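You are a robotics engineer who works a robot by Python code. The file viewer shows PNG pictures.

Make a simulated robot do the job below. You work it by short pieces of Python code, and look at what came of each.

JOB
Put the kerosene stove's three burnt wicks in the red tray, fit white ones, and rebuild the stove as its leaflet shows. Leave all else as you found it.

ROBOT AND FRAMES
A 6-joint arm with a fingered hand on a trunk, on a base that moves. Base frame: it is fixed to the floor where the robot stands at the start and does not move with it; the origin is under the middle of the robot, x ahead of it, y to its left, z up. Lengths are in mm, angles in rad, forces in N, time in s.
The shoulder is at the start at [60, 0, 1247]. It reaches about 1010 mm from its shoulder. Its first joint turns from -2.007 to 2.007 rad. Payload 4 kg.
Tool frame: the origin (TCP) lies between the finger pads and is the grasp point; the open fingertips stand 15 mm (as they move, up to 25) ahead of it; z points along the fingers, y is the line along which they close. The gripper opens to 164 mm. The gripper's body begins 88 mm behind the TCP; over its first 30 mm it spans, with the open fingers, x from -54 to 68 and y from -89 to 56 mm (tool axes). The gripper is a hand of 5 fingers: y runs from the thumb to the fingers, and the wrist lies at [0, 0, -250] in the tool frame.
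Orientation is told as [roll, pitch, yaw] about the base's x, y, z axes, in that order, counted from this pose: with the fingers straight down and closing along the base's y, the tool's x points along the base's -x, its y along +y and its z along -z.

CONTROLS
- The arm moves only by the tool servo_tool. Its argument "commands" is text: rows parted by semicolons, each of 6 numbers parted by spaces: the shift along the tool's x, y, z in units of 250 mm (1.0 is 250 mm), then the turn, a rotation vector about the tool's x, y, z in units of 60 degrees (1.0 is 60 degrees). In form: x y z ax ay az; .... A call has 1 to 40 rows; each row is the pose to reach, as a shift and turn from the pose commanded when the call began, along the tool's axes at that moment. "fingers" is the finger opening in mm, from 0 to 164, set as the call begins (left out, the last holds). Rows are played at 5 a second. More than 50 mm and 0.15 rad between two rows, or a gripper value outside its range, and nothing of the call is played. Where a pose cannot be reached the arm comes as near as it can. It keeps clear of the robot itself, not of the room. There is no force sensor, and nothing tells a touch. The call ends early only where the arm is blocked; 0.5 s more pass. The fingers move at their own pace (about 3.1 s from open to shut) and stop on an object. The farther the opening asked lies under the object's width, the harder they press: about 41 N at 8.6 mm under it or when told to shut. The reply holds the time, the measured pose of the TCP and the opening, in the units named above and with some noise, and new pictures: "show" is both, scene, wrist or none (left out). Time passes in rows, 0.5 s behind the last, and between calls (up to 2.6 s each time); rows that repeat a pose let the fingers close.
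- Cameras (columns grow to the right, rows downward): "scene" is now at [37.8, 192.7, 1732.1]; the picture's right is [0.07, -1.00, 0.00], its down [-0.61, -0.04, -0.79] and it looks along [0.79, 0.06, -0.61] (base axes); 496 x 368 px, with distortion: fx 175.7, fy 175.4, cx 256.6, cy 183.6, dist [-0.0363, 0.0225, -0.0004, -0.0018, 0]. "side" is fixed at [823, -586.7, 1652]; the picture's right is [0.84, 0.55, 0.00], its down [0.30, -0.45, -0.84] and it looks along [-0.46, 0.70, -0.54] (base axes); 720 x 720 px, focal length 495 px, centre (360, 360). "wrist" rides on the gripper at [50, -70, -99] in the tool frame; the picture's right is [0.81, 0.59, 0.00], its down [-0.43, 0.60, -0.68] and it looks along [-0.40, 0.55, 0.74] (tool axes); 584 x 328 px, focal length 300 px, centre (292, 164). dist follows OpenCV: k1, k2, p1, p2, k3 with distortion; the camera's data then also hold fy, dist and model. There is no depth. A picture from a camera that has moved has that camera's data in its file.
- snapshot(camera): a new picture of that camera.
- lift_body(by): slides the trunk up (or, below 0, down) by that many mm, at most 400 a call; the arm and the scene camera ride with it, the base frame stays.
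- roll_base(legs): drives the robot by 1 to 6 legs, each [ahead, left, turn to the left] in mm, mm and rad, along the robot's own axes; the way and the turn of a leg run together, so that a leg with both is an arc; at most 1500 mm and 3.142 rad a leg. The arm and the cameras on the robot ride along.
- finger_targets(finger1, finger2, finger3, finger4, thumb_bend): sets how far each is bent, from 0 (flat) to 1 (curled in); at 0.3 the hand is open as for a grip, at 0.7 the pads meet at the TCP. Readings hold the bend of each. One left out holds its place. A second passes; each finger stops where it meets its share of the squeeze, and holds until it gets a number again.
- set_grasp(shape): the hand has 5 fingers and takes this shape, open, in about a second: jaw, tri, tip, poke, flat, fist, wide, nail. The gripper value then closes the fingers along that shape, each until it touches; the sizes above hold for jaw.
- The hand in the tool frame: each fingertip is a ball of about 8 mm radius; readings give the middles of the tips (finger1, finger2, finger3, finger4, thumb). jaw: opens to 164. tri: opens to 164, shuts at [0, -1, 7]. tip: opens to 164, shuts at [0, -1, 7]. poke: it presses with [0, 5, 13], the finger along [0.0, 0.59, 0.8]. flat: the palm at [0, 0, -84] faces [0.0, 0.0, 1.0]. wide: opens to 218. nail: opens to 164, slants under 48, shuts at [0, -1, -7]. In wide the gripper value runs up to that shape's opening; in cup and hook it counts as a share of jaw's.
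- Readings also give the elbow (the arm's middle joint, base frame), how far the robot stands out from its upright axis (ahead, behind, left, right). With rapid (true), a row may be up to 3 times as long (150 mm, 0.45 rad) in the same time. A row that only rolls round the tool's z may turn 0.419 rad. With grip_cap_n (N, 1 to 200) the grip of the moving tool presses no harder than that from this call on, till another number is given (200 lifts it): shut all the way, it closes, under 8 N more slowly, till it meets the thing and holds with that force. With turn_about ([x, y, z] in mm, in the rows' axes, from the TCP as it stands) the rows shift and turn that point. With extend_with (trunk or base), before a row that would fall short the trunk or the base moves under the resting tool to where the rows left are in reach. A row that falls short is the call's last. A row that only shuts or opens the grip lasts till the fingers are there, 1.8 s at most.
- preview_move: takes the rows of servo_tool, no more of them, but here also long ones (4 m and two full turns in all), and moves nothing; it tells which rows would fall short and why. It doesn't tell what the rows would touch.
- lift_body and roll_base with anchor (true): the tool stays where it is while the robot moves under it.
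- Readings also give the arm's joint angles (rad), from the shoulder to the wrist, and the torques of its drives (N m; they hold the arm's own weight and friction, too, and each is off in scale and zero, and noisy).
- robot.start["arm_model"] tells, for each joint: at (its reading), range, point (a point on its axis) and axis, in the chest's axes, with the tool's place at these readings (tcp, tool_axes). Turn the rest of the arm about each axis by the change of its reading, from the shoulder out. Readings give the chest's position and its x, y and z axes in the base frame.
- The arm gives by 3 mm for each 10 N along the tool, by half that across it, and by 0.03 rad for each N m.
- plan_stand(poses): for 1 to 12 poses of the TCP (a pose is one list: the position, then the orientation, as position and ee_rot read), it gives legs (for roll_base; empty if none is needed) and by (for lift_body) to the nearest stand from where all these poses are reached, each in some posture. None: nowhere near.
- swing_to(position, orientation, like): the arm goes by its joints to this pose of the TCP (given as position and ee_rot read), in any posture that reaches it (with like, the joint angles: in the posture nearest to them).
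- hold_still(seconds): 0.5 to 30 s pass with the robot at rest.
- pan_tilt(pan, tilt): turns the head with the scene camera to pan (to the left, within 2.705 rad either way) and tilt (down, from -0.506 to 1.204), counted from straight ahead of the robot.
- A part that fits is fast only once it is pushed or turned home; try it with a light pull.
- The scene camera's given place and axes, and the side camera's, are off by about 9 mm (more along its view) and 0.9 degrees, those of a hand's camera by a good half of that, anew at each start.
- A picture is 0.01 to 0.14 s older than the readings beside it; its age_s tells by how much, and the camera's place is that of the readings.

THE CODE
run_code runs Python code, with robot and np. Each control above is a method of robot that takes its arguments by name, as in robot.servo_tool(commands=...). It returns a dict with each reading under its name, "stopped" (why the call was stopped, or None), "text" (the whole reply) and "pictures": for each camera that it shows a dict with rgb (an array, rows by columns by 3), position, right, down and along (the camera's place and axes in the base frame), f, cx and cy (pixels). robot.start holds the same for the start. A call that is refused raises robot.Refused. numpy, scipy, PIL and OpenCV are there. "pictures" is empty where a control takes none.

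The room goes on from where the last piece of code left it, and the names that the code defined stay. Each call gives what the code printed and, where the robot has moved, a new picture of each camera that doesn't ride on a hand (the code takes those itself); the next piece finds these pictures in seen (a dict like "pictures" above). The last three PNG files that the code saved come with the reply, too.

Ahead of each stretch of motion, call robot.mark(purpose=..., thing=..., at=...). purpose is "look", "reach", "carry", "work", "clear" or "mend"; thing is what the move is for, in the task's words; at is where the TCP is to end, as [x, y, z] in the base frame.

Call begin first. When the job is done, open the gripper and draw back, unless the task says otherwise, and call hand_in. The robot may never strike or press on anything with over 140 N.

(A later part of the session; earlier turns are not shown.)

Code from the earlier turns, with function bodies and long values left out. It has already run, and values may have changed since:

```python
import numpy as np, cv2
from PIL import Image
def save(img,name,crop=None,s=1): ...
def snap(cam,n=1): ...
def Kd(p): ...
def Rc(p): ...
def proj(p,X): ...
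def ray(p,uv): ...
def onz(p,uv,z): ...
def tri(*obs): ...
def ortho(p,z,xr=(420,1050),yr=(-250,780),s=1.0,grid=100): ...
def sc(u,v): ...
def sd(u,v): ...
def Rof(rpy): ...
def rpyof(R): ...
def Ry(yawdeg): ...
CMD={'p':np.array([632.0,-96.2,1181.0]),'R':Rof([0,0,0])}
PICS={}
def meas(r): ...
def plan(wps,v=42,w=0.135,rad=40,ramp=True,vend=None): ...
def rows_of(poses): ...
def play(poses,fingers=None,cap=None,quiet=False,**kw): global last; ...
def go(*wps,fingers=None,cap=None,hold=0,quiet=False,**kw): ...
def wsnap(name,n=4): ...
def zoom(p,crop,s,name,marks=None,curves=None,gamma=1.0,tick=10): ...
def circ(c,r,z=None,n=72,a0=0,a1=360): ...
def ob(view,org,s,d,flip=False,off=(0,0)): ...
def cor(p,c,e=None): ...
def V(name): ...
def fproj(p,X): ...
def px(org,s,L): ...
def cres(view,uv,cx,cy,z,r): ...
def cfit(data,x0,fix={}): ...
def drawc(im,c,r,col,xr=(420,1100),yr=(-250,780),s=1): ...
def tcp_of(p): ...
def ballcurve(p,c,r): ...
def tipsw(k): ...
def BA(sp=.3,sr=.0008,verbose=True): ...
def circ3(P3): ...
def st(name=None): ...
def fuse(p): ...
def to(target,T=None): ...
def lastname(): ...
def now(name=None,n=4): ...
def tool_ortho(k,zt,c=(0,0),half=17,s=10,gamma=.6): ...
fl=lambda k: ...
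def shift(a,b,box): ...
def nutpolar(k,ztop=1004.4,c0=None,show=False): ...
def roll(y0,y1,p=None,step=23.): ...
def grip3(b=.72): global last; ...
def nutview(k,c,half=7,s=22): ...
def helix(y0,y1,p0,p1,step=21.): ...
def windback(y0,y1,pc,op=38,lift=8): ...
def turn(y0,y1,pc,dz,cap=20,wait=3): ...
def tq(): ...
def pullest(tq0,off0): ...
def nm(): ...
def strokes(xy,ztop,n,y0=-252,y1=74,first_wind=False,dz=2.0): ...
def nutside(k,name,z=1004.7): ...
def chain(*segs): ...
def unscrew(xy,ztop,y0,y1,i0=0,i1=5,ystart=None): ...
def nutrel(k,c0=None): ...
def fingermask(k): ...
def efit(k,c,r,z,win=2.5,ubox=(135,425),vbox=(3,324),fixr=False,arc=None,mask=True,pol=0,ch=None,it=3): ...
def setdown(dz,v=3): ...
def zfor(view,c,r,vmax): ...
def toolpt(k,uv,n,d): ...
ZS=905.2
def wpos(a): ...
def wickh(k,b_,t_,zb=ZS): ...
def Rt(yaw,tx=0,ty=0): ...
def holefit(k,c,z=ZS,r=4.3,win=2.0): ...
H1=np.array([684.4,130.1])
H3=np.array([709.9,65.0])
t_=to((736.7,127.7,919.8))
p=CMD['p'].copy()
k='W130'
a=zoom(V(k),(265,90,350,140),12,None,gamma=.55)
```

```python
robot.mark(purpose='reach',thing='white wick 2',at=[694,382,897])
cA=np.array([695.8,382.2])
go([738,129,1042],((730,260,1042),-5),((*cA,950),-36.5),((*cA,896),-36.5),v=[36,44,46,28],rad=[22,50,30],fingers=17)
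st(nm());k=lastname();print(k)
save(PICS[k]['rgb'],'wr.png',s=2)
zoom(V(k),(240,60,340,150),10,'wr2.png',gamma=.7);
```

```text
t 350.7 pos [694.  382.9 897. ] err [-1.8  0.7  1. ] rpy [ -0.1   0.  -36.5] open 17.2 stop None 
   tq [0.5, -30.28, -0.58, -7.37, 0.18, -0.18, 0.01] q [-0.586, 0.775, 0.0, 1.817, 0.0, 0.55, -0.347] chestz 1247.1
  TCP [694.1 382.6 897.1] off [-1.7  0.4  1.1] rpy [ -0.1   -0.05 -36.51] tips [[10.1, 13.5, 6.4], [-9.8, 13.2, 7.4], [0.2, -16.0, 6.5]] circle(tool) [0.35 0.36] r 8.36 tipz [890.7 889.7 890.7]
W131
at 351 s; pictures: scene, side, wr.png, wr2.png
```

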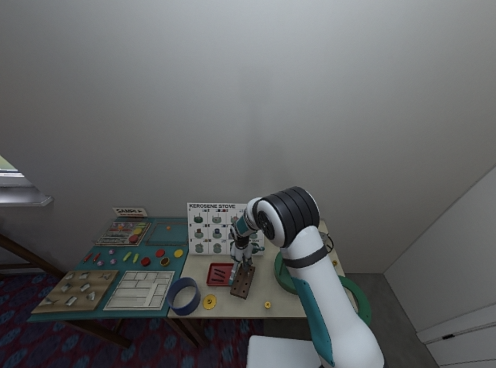

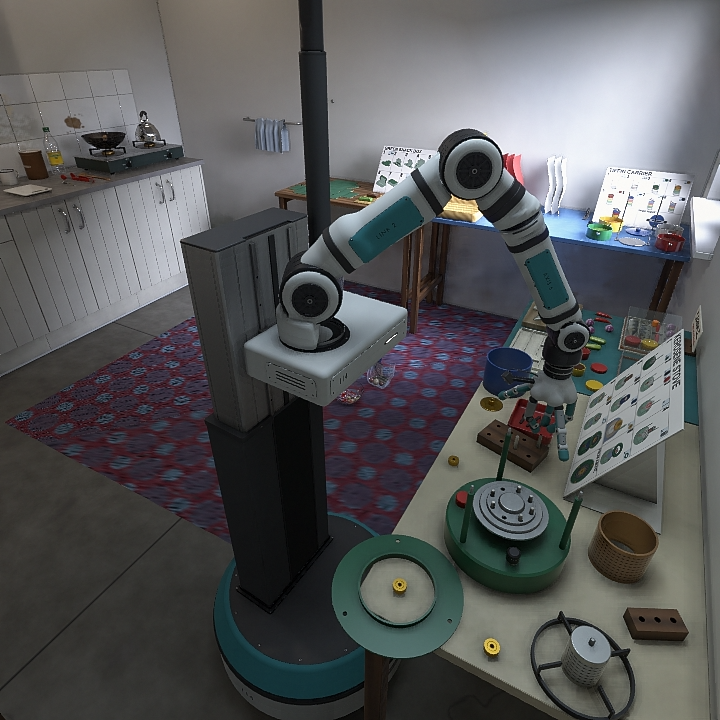

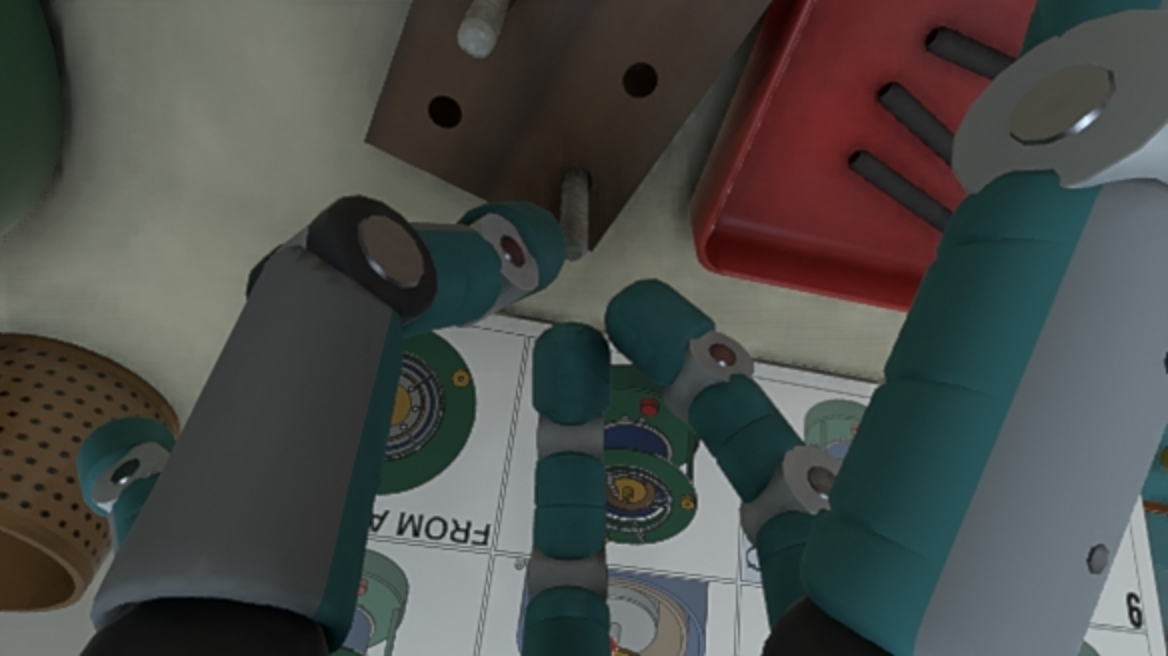

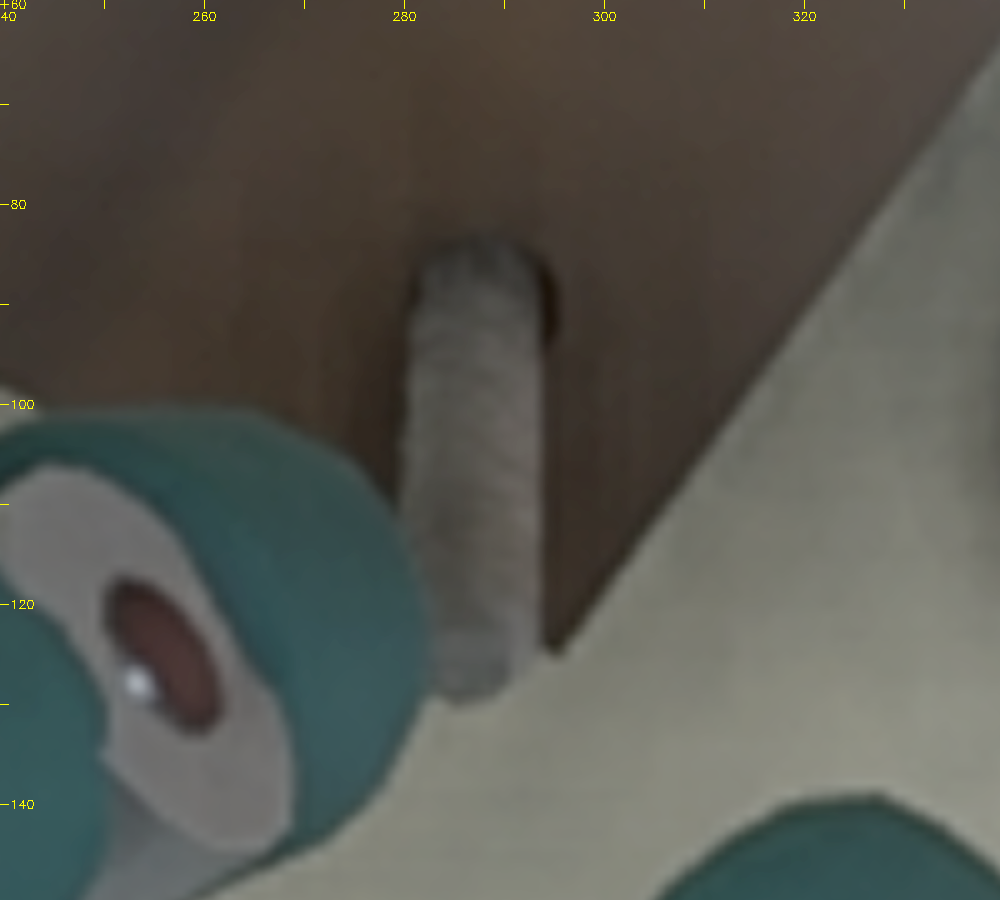

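```python
k='W131'
print(tri((V(k),(286.3,126.3)),(V('W123'),(79.7,115.3)),(V('W122'),(45.5,95.0))))
print('B',tri((V(k),(238.5,19.5)),(V('W123'),(120.7,33.7))))
tA=onz(V(k),(286.3,126.3),861.8);print(tA)
robot.mark(purpose='reach',thing='white wick 2',at=[694,382,866])
go(to((tA[0],tA[1],865.8)),v=14,quiet=True)
st(nm())
play([(CMD['p'].copy(),CMD['R'].copy())]*4,fingers=0,cap=12)
st(nm());k0=lastname()
robot.mark(purpose='carry',thing='white wick 2 to its hole',at=[685,130,974])
p=CMD['p'].copy();c1=H1+[1.2,0]
go(p+[0,0,40],p+[0,-5,100],[712,260,1075],[*c1,1075],[*c1,974],v=[16,36,46,42,26],rad=[10,30,50,22])
st(nm());k=lastname();print(k)
zoom(V(k),(200,30,360,180),7,'wr.png',gamma=.7);
PICS['Se']=snap('side',10)
zoom(V('Se'),(470,450,550,530),10,'side.png',gamma=.7);
```

```text
(array([695.08 , 382.634, 862.715]), [array([-1.2, -2.1]), array([-0.2,  1. ]), array([0.2, 1.6])])
B (array([651.335, 348.368, 860.702]), [array([-0.4,  0.3]), array([0.6, 0.2])])
[696.819 383.832 861.8  ]
  TCP [697.  384.6 865.4] off [-1.5  1.2  0.8] rpy [ -0.05  -0.05 -36.46] tips [[10.1, 13.5, 6.4], [-9.8, 13.2, 7.4], [0.2, -16.0, 6.5]] circle(tool) [0.35 0.36] r 8.36 tipz [859. 858. 859.]
t 354.1 pos [697.3 385.  865.1] err [-1.226  1.578  0.445] rpy [ -0.1   0.  -36.5] open 2.8 stop None 
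   tq [0.18, -31.63, -0.51, -7.57, 0.12, -0.09, 0.05] q [-0.586, 0.85, 0.0, 1.782, 0.0, 0.51, -0.349] chestz 1247.1
  TCP [697.1 384.7 865.5] off [-1.5  1.3  0.8] rpy [ -0.05  -0.04 -36.45] tips [[6.9, 7.8, 7.1], [-5.9, 6.8, 7.1], [0.3, -9.5, 5.4]] circle(tool) [1.06 0.12] r 1.65 tipz [858.4 858.4 860.1]
t 357.8 pos [683.7 130.6 975.4] err [-1.9  0.5  1.4] rpy [ -0.1   0.  -36.5] open 2.8 stop None 
   tq [0.68, -23.26, -0.48, -7.66, 0.05, -0.13, 0.02] q [-0.086, 0.428, 0.0, 2.173, 0.0, 0.543, -0.848] chestz 1248.3
  TCP [683.1 130.6 975.2] off [-2.5  0.5  1.2] rpy [ -0.02   0.02 -36.51] tips [[5.7, 7.2, 6.6], [-5.3, 5.8, 6.4], [-0.3, -10.6, 6.5]] circle(tool) [ 1.18 -1.19] r 1.53 tipz [968.6 968.8 968.7]
W134
at 358 s; pictures: scene, side, wr.png, side.png
```

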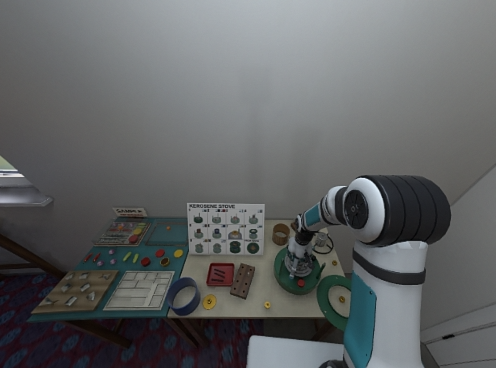

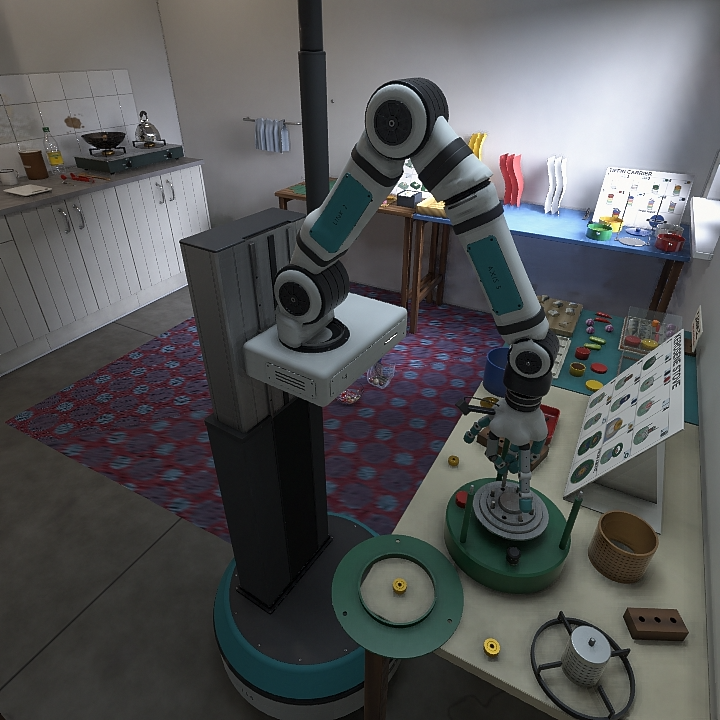

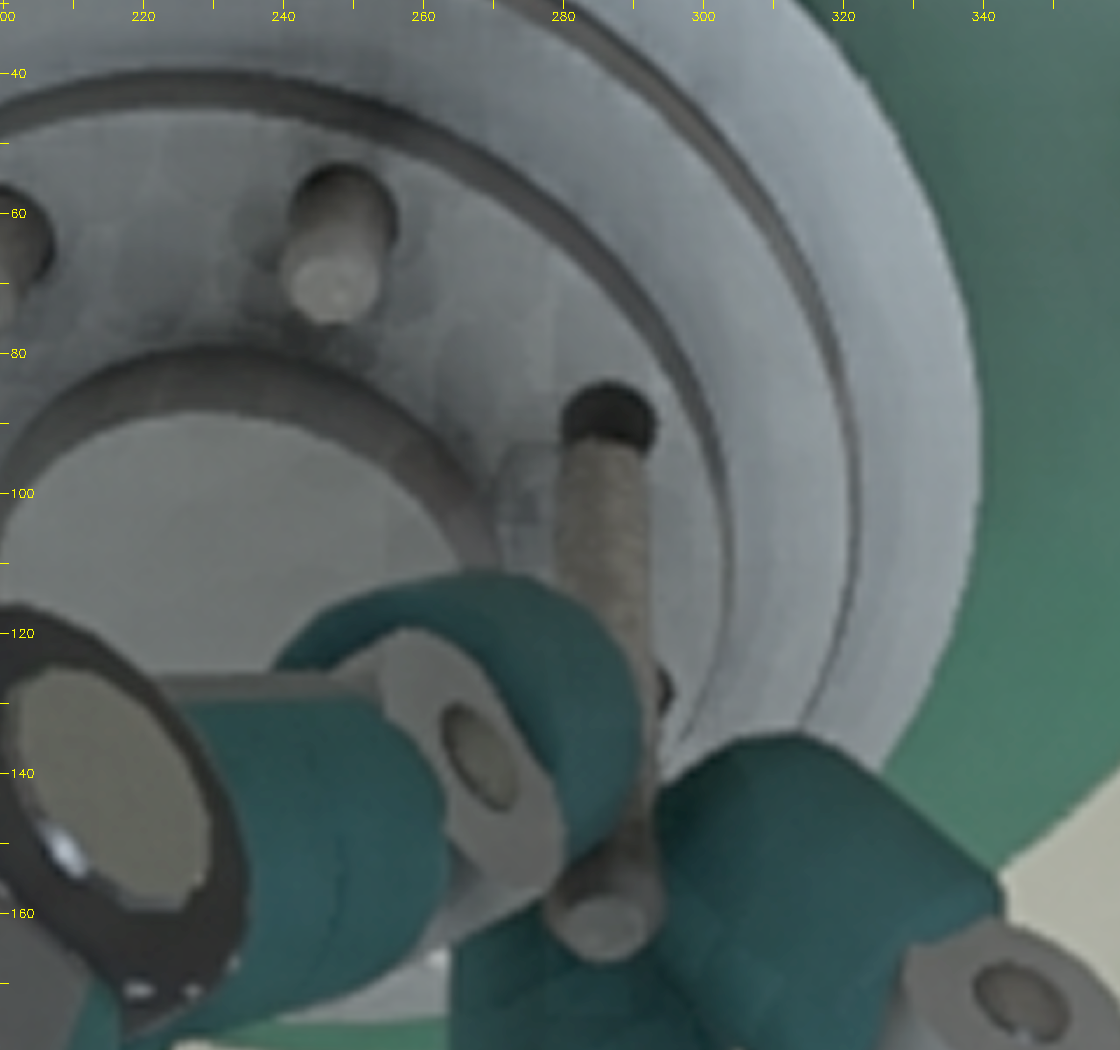

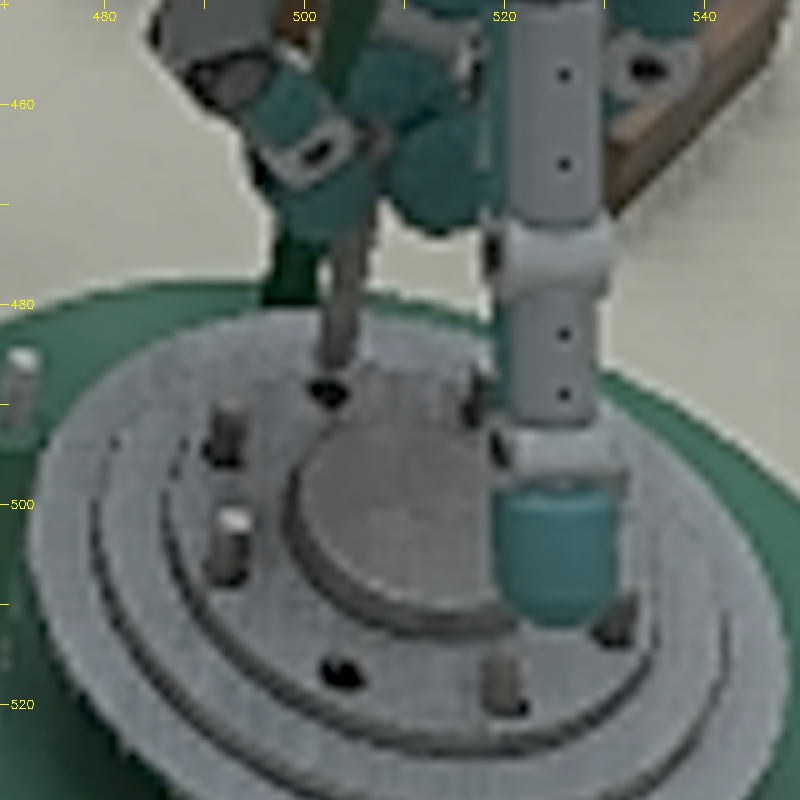

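```python
def aim(k,tipuv,holeuv,dz,s=None,tips=None,holes=None):
    T=PICS[k]['T'];tip=onz(V(k),tipuv,T[2]-dz);hole=onz(V(k),holeuv,ZS);print('tip',tip.round(2),'hole',hole.round(2),'d',(hole-tip).round(2))
    if s:
        bias=fproj(V(s),hole)[0]-np.array(holes);X,res=tri((V(k),tipuv),(V(s),np.array(tips)+bias));print(' two views',X.round(2),res,'d',(hole-X).round(2),'below TCP',round(T[2]-X[2],1),'bias',bias.round(2))
    return hole[:2]-tip[:2]
k='W134'
d=aim(k,(285.6,98.0),(286.5,90.0),62.0,'Se',(503.4,484.9),(502.3,488.7))
print(toolpt(k,(286,161.5),(0,0,1),3.7))
```

```text
tip [684.22 130.53 913.23] hole [683.16 130.63 905.2 ] d [-1.06  0.11 -8.03]
 two views [683.26 130.47 915.74] [array([0.3, 0.8]), array([-0.2,  0.1])] d [ -0.11   0.16 -10.54] below TCP 59.5 bias [-0.36 -0.82]
[0.528 0.674 3.7  ]
at 358 s; pictures: none, as the robot has not moved
```

```python
robot.mark(purpose='work',thing='white wick 2 into its hole',at=[683,131,956])
p=CMD['p']+[-0.5,0.1,0]
play([(p+[0,0,z],CMD['R']) for z in (-4,-8,-11,-15,-19)])
st(nm());k=lastname();print(k)
zoom(V(k),(200,30,360,180),7,'wr.png',gamma=.7);
```

```text
t 359.1 pos [683.8 129.3 954.9] err [-1.3 -0.9 -0.1] rpy [ -0.1   0.  -36.5] open 2.8 stop None 
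   tq [0.28, -24.88, -0.42, -7.01, 0.05, -0.08, 0.06] q [-0.084, 0.476, 0.0, 2.168, 0.0, 0.497, -0.85] chestz 1248.3
  TCP [683.8 129.5 955.2] off [-1.3 -0.7  0.2] rpy [ -0.1   -0.04 -36.51] tips [[5.7, 7.2, 6.6], [-4.8, 6.3, 5.8], [0.4, -9.0, 5.5]] circle(tool) [ 1.05 -0.25] r 0.78 tipz [948.6 949.4 949.8]
W135
at 359 s; pictures: scene, side, wr.png
```

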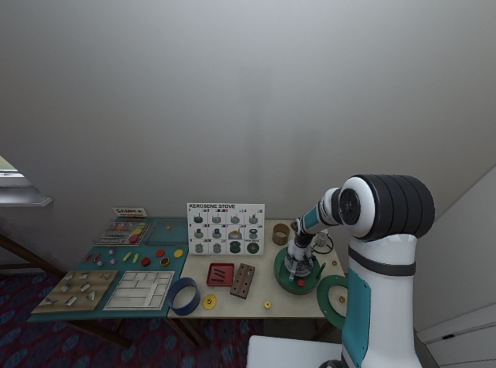

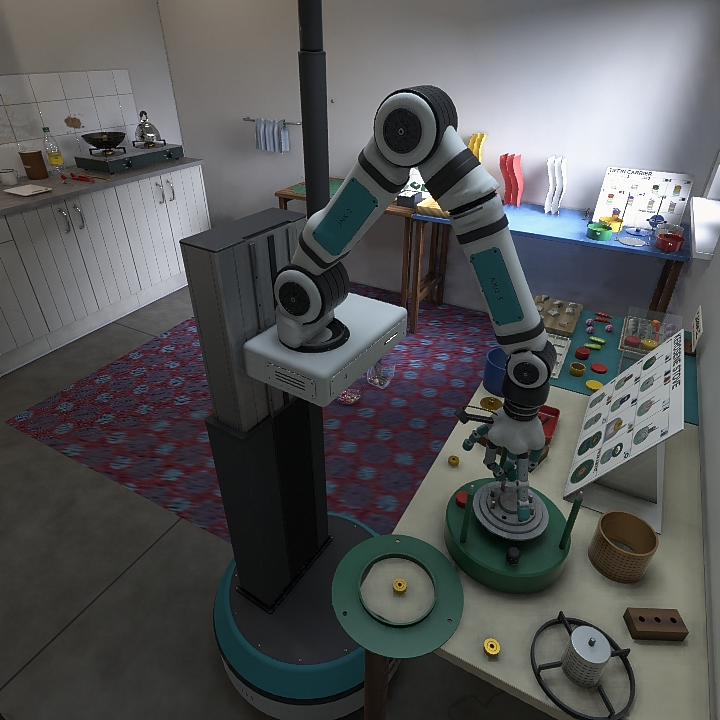

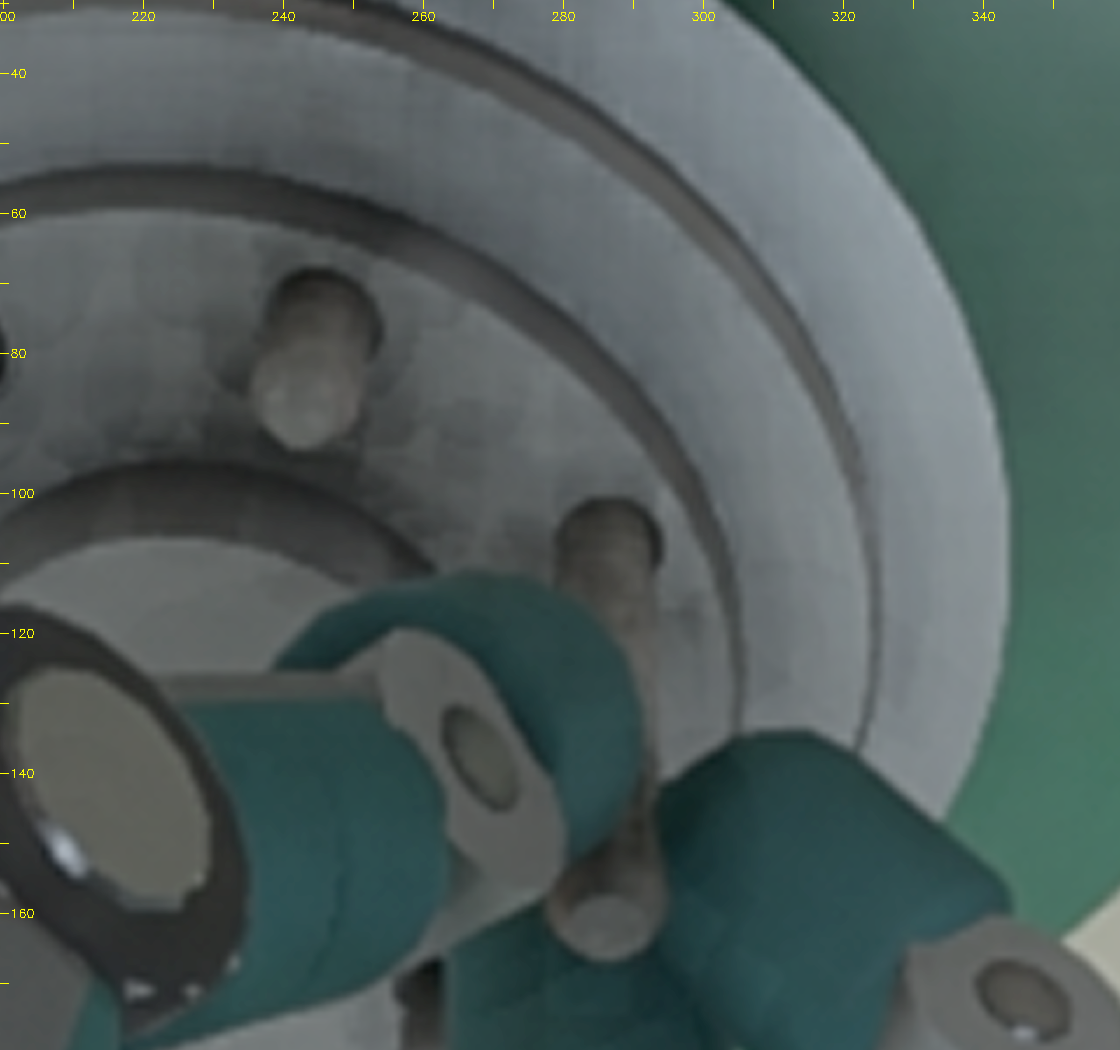

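```python
robot.mark(purpose='work',thing='white wick 2 into its hole',at=[684,130,921])
t_=to((683.8,129.7,920.3))
go(t_,v=9)
st(nm());kd=lastname()
robot.mark(purpose='clear',thing='white wick 2',at=[684,130,1000])
p=CMD['p'].copy()
play([(p+[0,0,z],CMD['R']) for z in (2,3,4,10,30,55,75,84)],fingers=13)
st(nm());k=lastname();print(k)
zoom(V(k),(160,0,330,150),7,'wr.png',gamma=.7);
zoom(V(kd),(200,60,360,190),6,'wr2.png',gamma=.7);
```

```text
t 360.5 pos [684.1 130.9 923.3] err [-1.014  0.511  3.239] rpy [  0.   -0.1 -36.4] open 2.7 stop None 
   tq [0.61, -18.25, -0.13, -3.48, 0.08, -0.09, 0.01] q [-0.084, 0.559, 0.0, 2.154, 0.002, 0.428, -0.852] chestz 1248.5
  TCP [684.1 131.1 923.7] off [-1.   0.7  3.6] rpy [  0.06  -0.12 -36.43] tips [[5.7, 7.2, 6.6], [-6.0, 6.0, 5.7], [0.0, -9.3, 6.1]] circle(tool) [ 0.55 -0.26] r 1.06 tipz [917.1 918.  917.6]
t 362.6 pos [ 683.8  129.2 1003.1] err [-1.314 -1.189 -0.961] rpy [ -0.1   0.1 -36.5] open 12.6 stop None 
   tq [0.28, -21.57, -0.5, -8.68, 0.12, -0.06, 0.01] q [-0.084, 0.36, 0.0, 2.176, 0.0, 0.606, -0.85] chestz 1248.3
  TCP [ 682.9  129.2 1002.5] off [-2.2 -1.2 -1.6] rpy [ -0.04  -0.   -36.49] tips [[9.2, 10.7, 6.6], [-9.2, 10.9, 5.3], [1.1, -16.2, 6.9]] circle(tool) [-0.13 -1.16] r 7.09 tipz [995.9 997.2 995.6]
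W137
at 363 s; pictures: scene, side, wr.png, wr2.png
```

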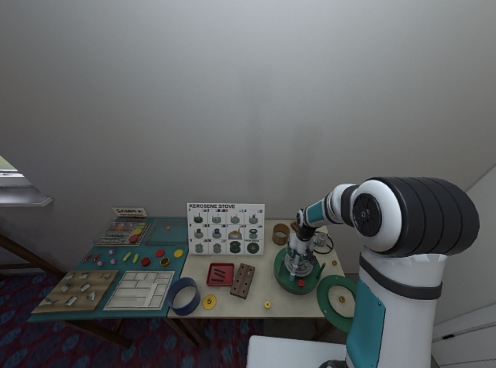

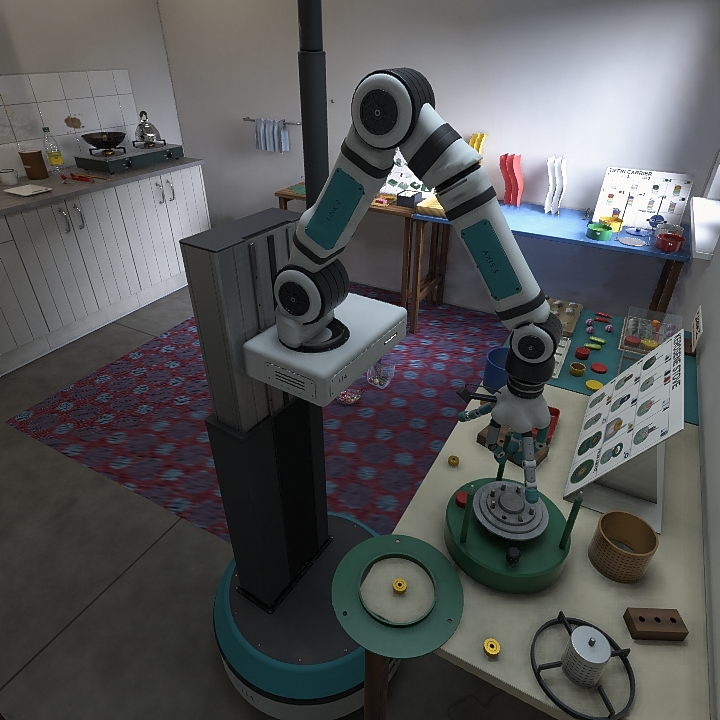

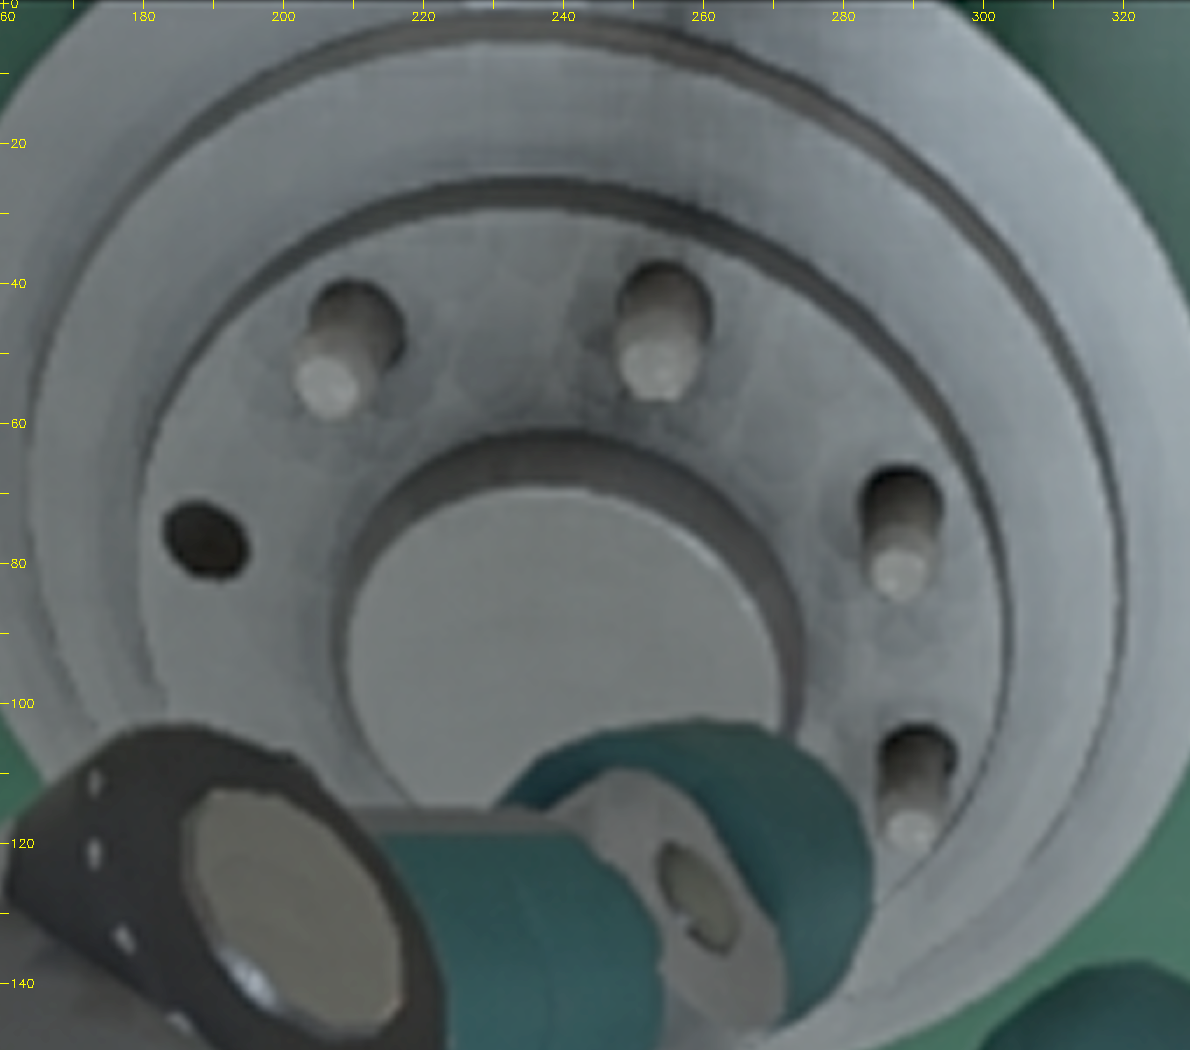

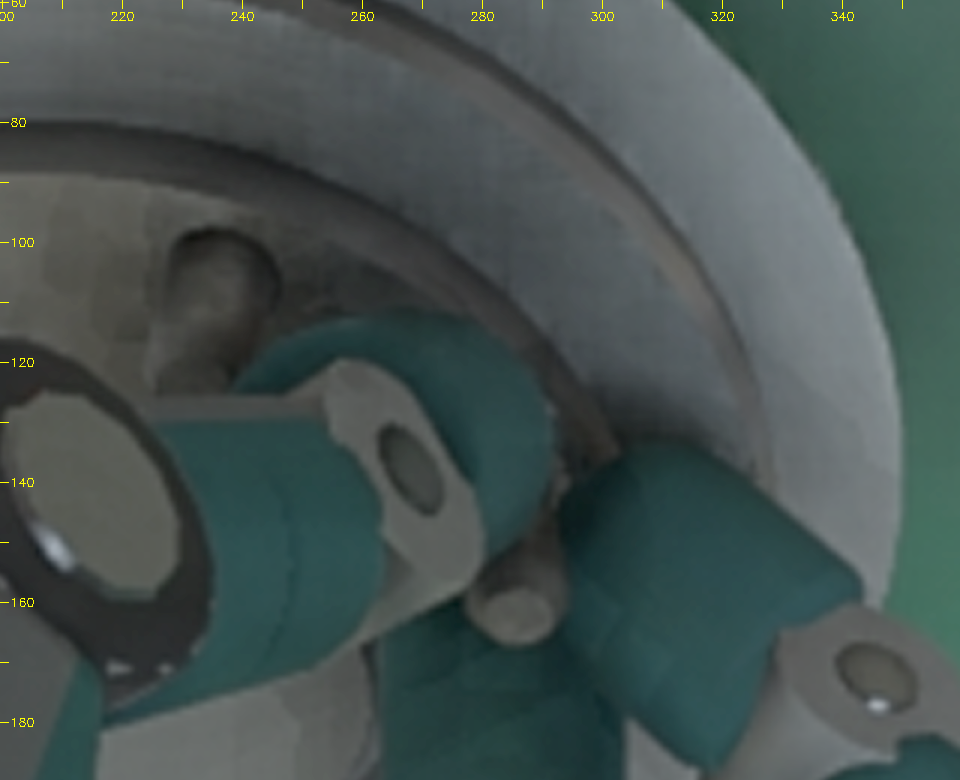

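```python
k='W137'
for n,b_,t_ in (('224',(210.3,46),(206.3,54.3)),('179',(254.4,43),(253.2,52)),('new',(288.3,72),(287.8,81)),('89',(290.7,108.3),(289.7,118.3))): print(n,wickh(k,b_,t_))
robot.mark(purpose='reach',thing='white wick 3',at=[650,348,897])
cB=np.array([652.0,348.3])
go([685,130,1048],((668,260,1048),-66),((*cB,1015),-95),((*cB,896),-95),v=[32,44,46,36],rad=[22,50,30],fingers=17)
st(nm());k=lastname();print(k)
save(PICS[k]['rgb'],'wr.png',s=2)
zoom(V(k),(240,60,340,150),10,'wr2.png',gamma=.7);
```

```text
224 (array([682.32,  76.46, 905.2 ]), np.float64(918.6), array([682.23,  76.71, 918.6 ]))
179 (array([671.58, 103.42, 905.2 ]), np.float64(919.8), array([671.38, 104.05, 919.8 ]))
new (array([683.81, 130.25, 905.2 ]), np.float64(918.4), array([683.88, 130.1 , 918.4 ]))
89 (array([711.04, 140.68, 905.2 ]), np.float64(918.7), array([711.21, 140.06, 918.7 ]))
t 365.9 pos [651.4 348.1 896.6] err [-0.6 -0.2  0.6] rpy [ -0.3   0.  -94.9] open 16.7 stop None 
   tq [0.07, -28.44, -0.35, -6.2, 0.18, -0.18, 0.02] q [-0.574, 0.689, 0.0, 2.004, 0.007, 0.452, 0.654] chestz 1247.6
  TCP [650.9 347.2 895.8] off [-1.1 -1.1 -0.2] rpy [ -0.3   -0.08 -94.93] tips [[10.4, 12.6, 6.6], [-9.2, 13.4, 6.2], [-1.0, -17.6, 7.5]] circle(tool) [ 0.04 -0.74] r 8.89 tipz [889.1 889.6 888.4]
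W138
at 366 s; pictures: scene, side, wr.png, wr2.png
```

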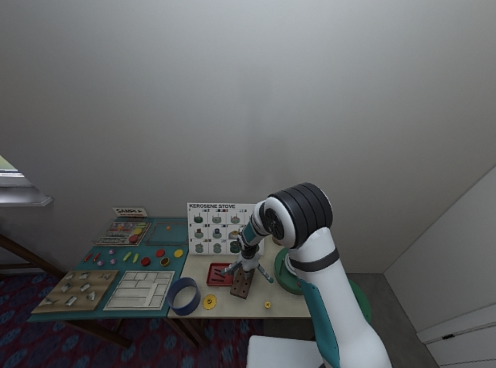

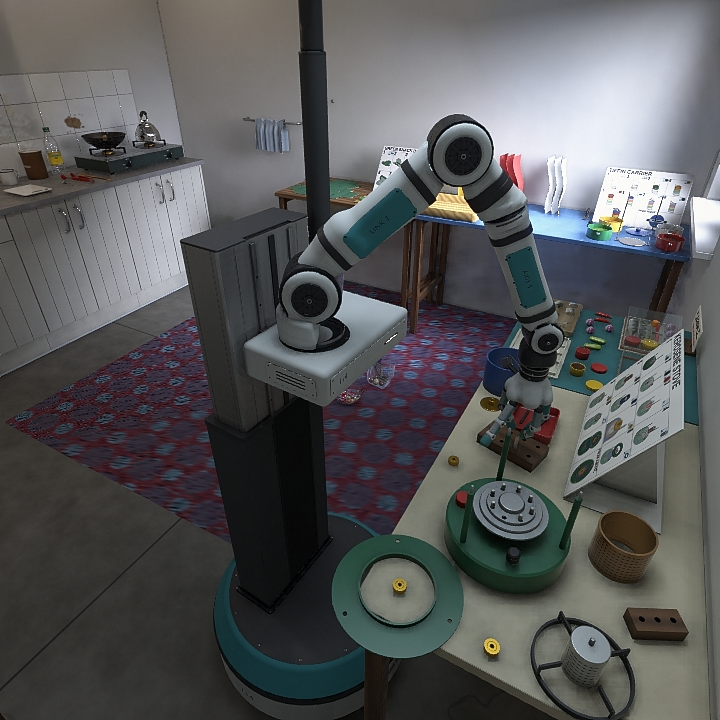

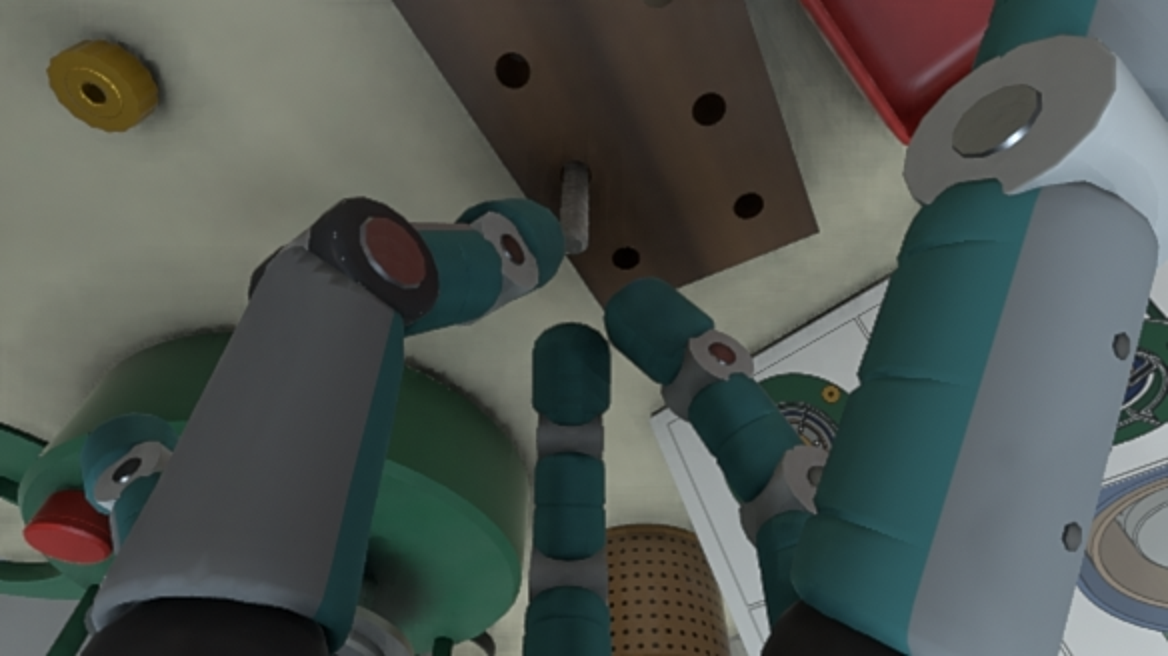

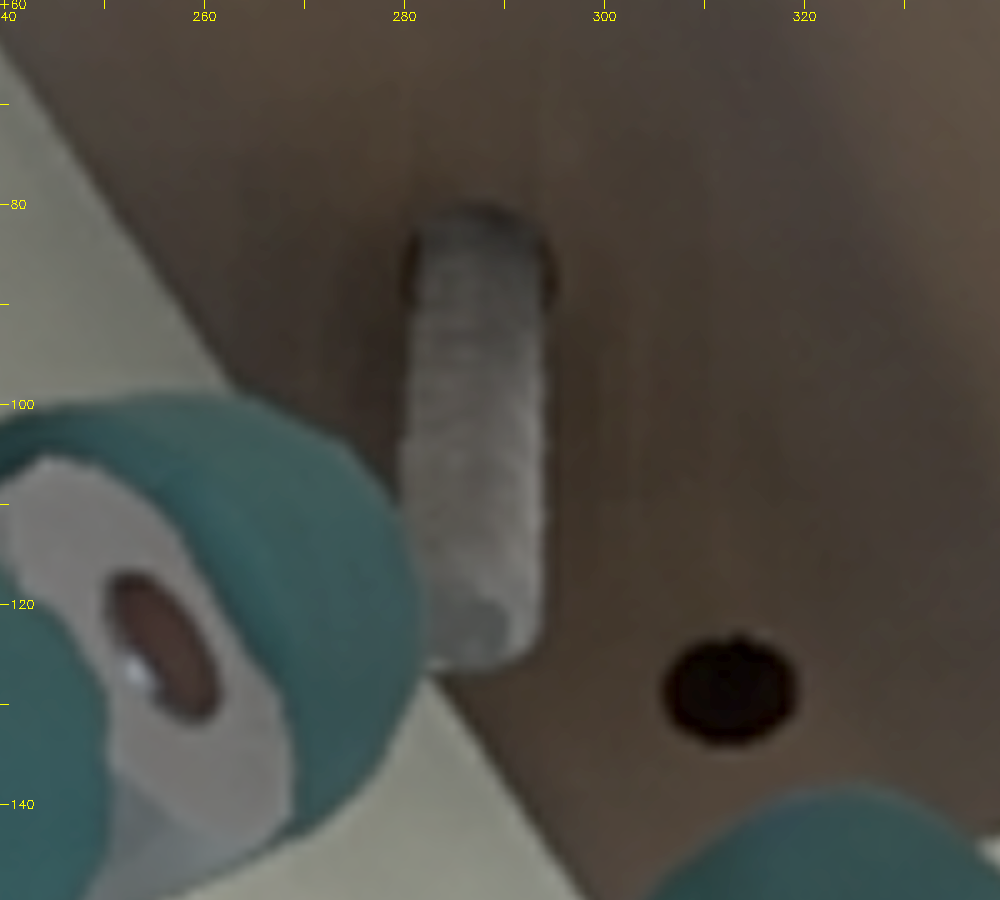

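```python
k='W138'
tB=onz(V(k),(286.3,123.0),861.8);print(tB,onz(V(k),(287.5,87.2),824))
robot.mark(purpose='reach',thing='white wick 3',at=[651,348,866])
go(to((tB[0]-.3,tB[1]+.2,865.8)),v=14,quiet=True)
st(nm())
play([(CMD['p'].copy(),CMD['R'].copy())]*4,fingers=0,cap=12)
st(nm());k0=lastname()
robot.mark(purpose='carry',thing='white wick 3 to its hole',at=[710,65,973])
p=CMD['p'].copy();c3=H3+[1.3,0.6]
go(p+[0,0,40],p+[0,0,130],[700,250,1060],[*c3,1060],[*c3,972.5],v=[16,38,46,42,26],rad=[10,40,50,22])
st(nm());k=lastname();print(k)
zoom(V(k),(240,20,420,180),6.5,'wr.png',gamma=.7);
PICS['Se']=snap('side',10)
zoom(V('Se'),(470,460,550,540),10,'side.png',gamma=.7);
```

```text
[650.911 347.583 861.8  ] [650.2   348.138 824.   ]
  TCP [651.1 348.5 865.4] off [-0.6 -0.4 -0.6] rpy [ -0.29  -0.07 -94.92] tips [[10.4, 12.6, 6.6], [-9.2, 13.4, 6.2], [-1.0, -17.6, 7.5]] circle(tool) [ 0.04 -0.74] r 8.89 tipz [858.7 859.1 858. ]
t 368.8 pos [651.1 348.  865.6] err [-0.648 -0.863 -0.386] rpy [ -0.3   0.1 -94.9] open 3.2 stop None 
   tq [0.08, -28.74, -0.43, -6.21, 0.11, -0.1, -0.01] q [-0.576, 0.764, 0.0, 1.979, 0.007, 0.4, 0.656] chestz 1247.6
  TCP [651.  348.  865.4] off [-0.8 -0.9 -0.6] rpy [ -0.29  -0.01 -94.92] tips [[6.1, 7.9, 5.3], [-6.8, 8.0, 6.3], [-0.5, -8.6, 7.9]] circle(tool) [-0.4   0.93] r 1.53 tipz [860.  859.  857.5]
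t 372.8 pos [710.7  65.5 973. ] err [-0.5 -0.1  0.5] rpy [ -0.3   0.1 -94.9] open 3.2 stop None 
   tq [0.26, -25.47, -0.65, -8.01, 0.04, -0.14, 0.07] q [0.065, 0.478, 0.0, 2.087, 0.0, 0.579, 0.021] chestz 1246.9
  TCP [710.2  65.1 973.2] off [-1.  -0.5  0.7] rpy [ -0.28   0.04 -94.96] tips [[6.1, 7.9, 5.3], [-6.8, 8.0, 6.3], [-0.5, -8.6, 7.9]] circle(tool) [-0.4   0.93] r 1.53 tipz [967.9 966.9 965.4]
W141
at 373 s; pictures: scene, side, wr.png, side.png
```

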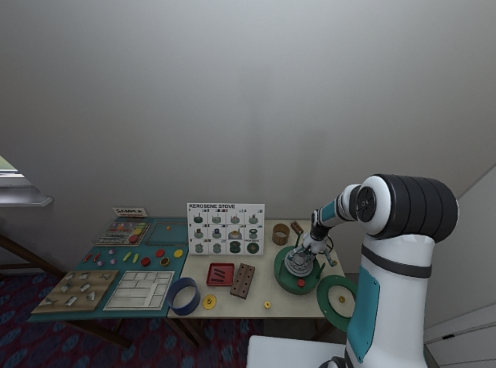

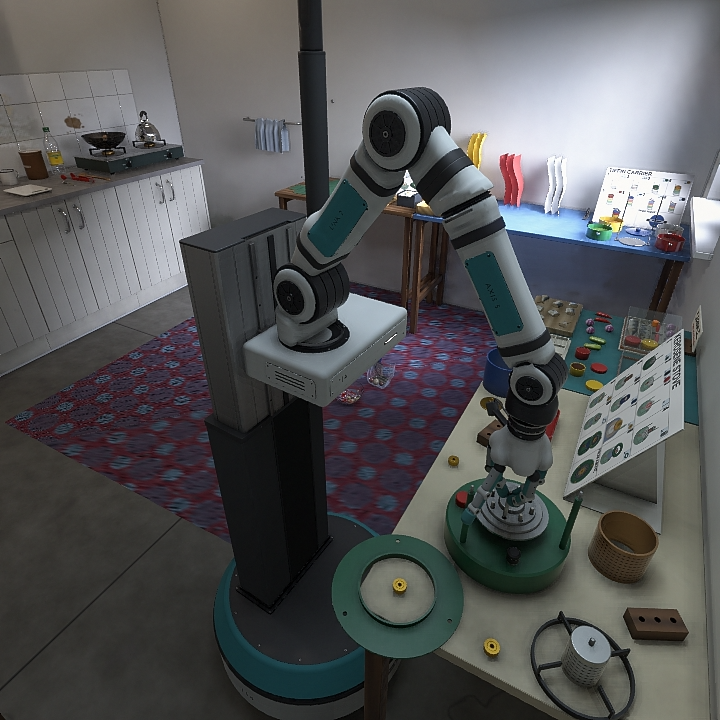

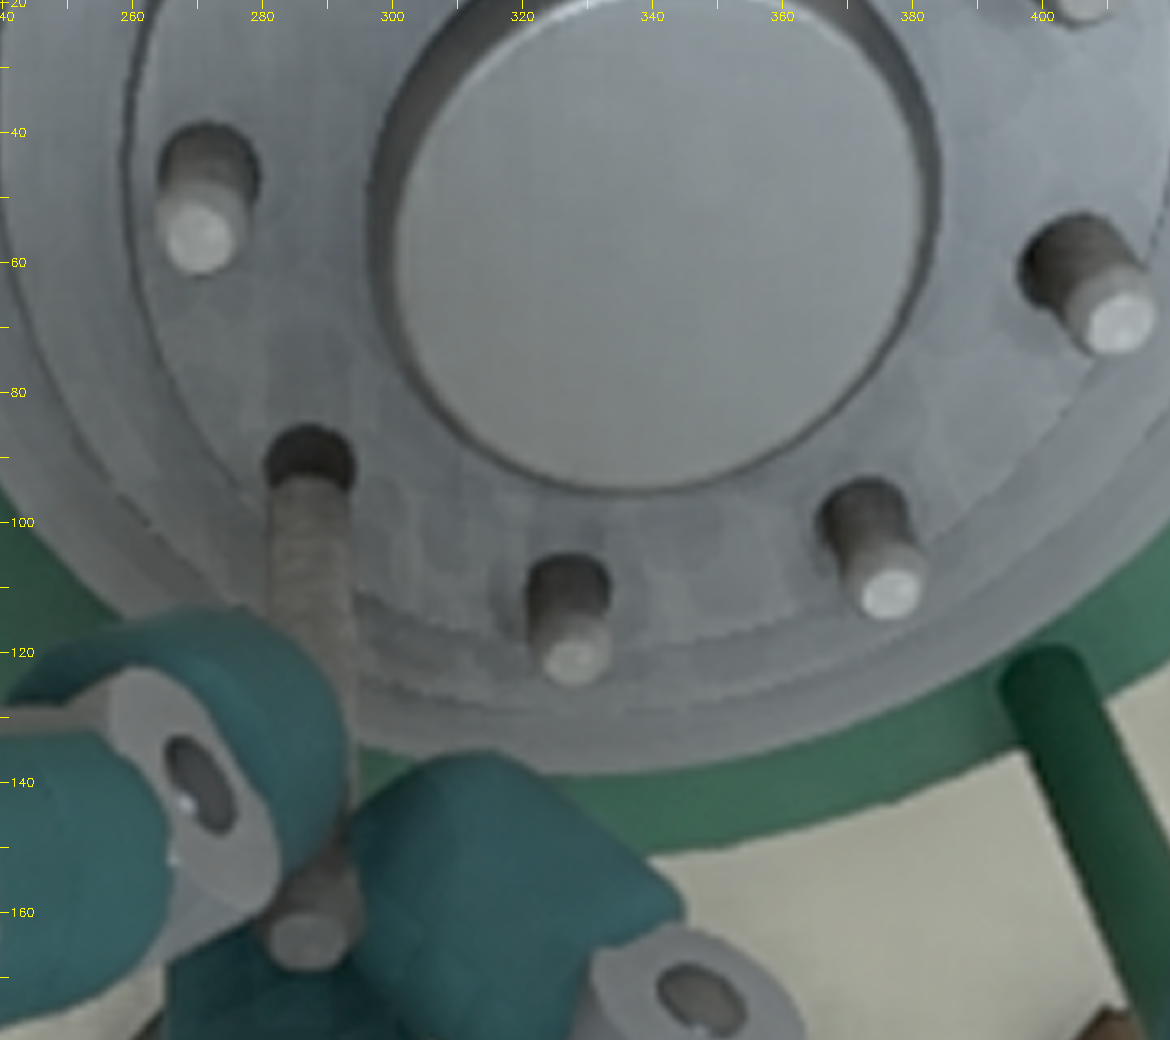

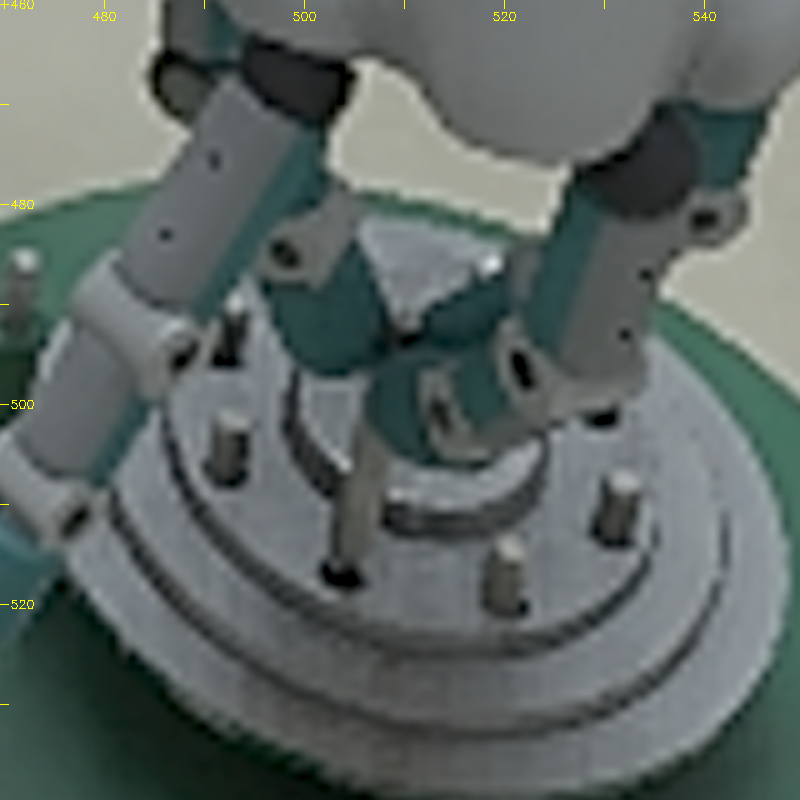

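```python
k='W141'
d=aim(k,(287.3,98.5),(287.4,91.2),61.0,'Se',(504.7,514.4),(503.8,516.9))
print('44(new1)',wickh(k,(405,60),(412,68.7)),'\n0',wickh(k,(372.5,99.3),(376.7,110.7)),'\n314',wickh(k,(327,110.7),(328,121.3)),'\n224',wickh(k,(272,45.8),(270.3,56.2)))
robot.mark(purpose='work',thing='white wick 3 into its hole',at=[710,65,956])
p=CMD['p']+np.r_[d,0]
play([(p+[0,0,z],CMD['R']) for z in (-3,-6,-9,-13,-17)])
st(nm());k=lastname();print(k)
zoom(V(k),(240,20,420,180),6.5,'wr.png',gamma=.7);
```

```text
tip [710.89  65.09 912.24] hole [710.08  65.72 905.2 ] d [-0.81  0.63 -7.04]
 two views [710.64  65.34 912.85] [array([0., 0.]), array([-0.,  0.])] d [-0.57  0.39 -7.65] below TCP 60.4 bias [ 0.1  -0.58]
44(new1) (array([738.84, 129.82, 905.2 ]), np.float64(916.6), array([739.26, 130.34, 916.6 ])) 
0 (array([749.02, 102.68, 905.2 ]), np.float64(918.4), array([749.01, 102.62, 918.4 ])) 
314 (array([737.24,  76.02, 905.2 ]), np.float64(917.3), array([737.01,  75.74, 917.3 ])) 
224 (array([683.55,  77.6 , 905.2 ]), np.float64(919.4), array([683.48,  77.51, 919.4 ]))
t 374.2 pos [710.2  65.4 956.6] err [-0.189 -0.834  1.1  ] rpy [ -0.3   0.1 -94.9] open 3.2 stop None 
   tq [0.15, -24.83, -0.42, -7.63, 0.16, -0.18, 0.04] q [0.063, 0.518, 0.0, 2.086, 0.0, 0.541, 0.023] chestz 1246.9
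  TCP [710.   66.  956.3] off [-0.3 -0.3  0.8] rpy [ -0.26   0.03 -94.92] tips [[6.1, 7.9, 5.3], [-6.8, 8.0, 6.3], [-0.5, -8.6, 7.9]] circle(tool) [-0.4   0.93] r 1.53 tipz [950.9 949.9 948.4]
W142
at 374 s; pictures: scene, side, wr.png
```

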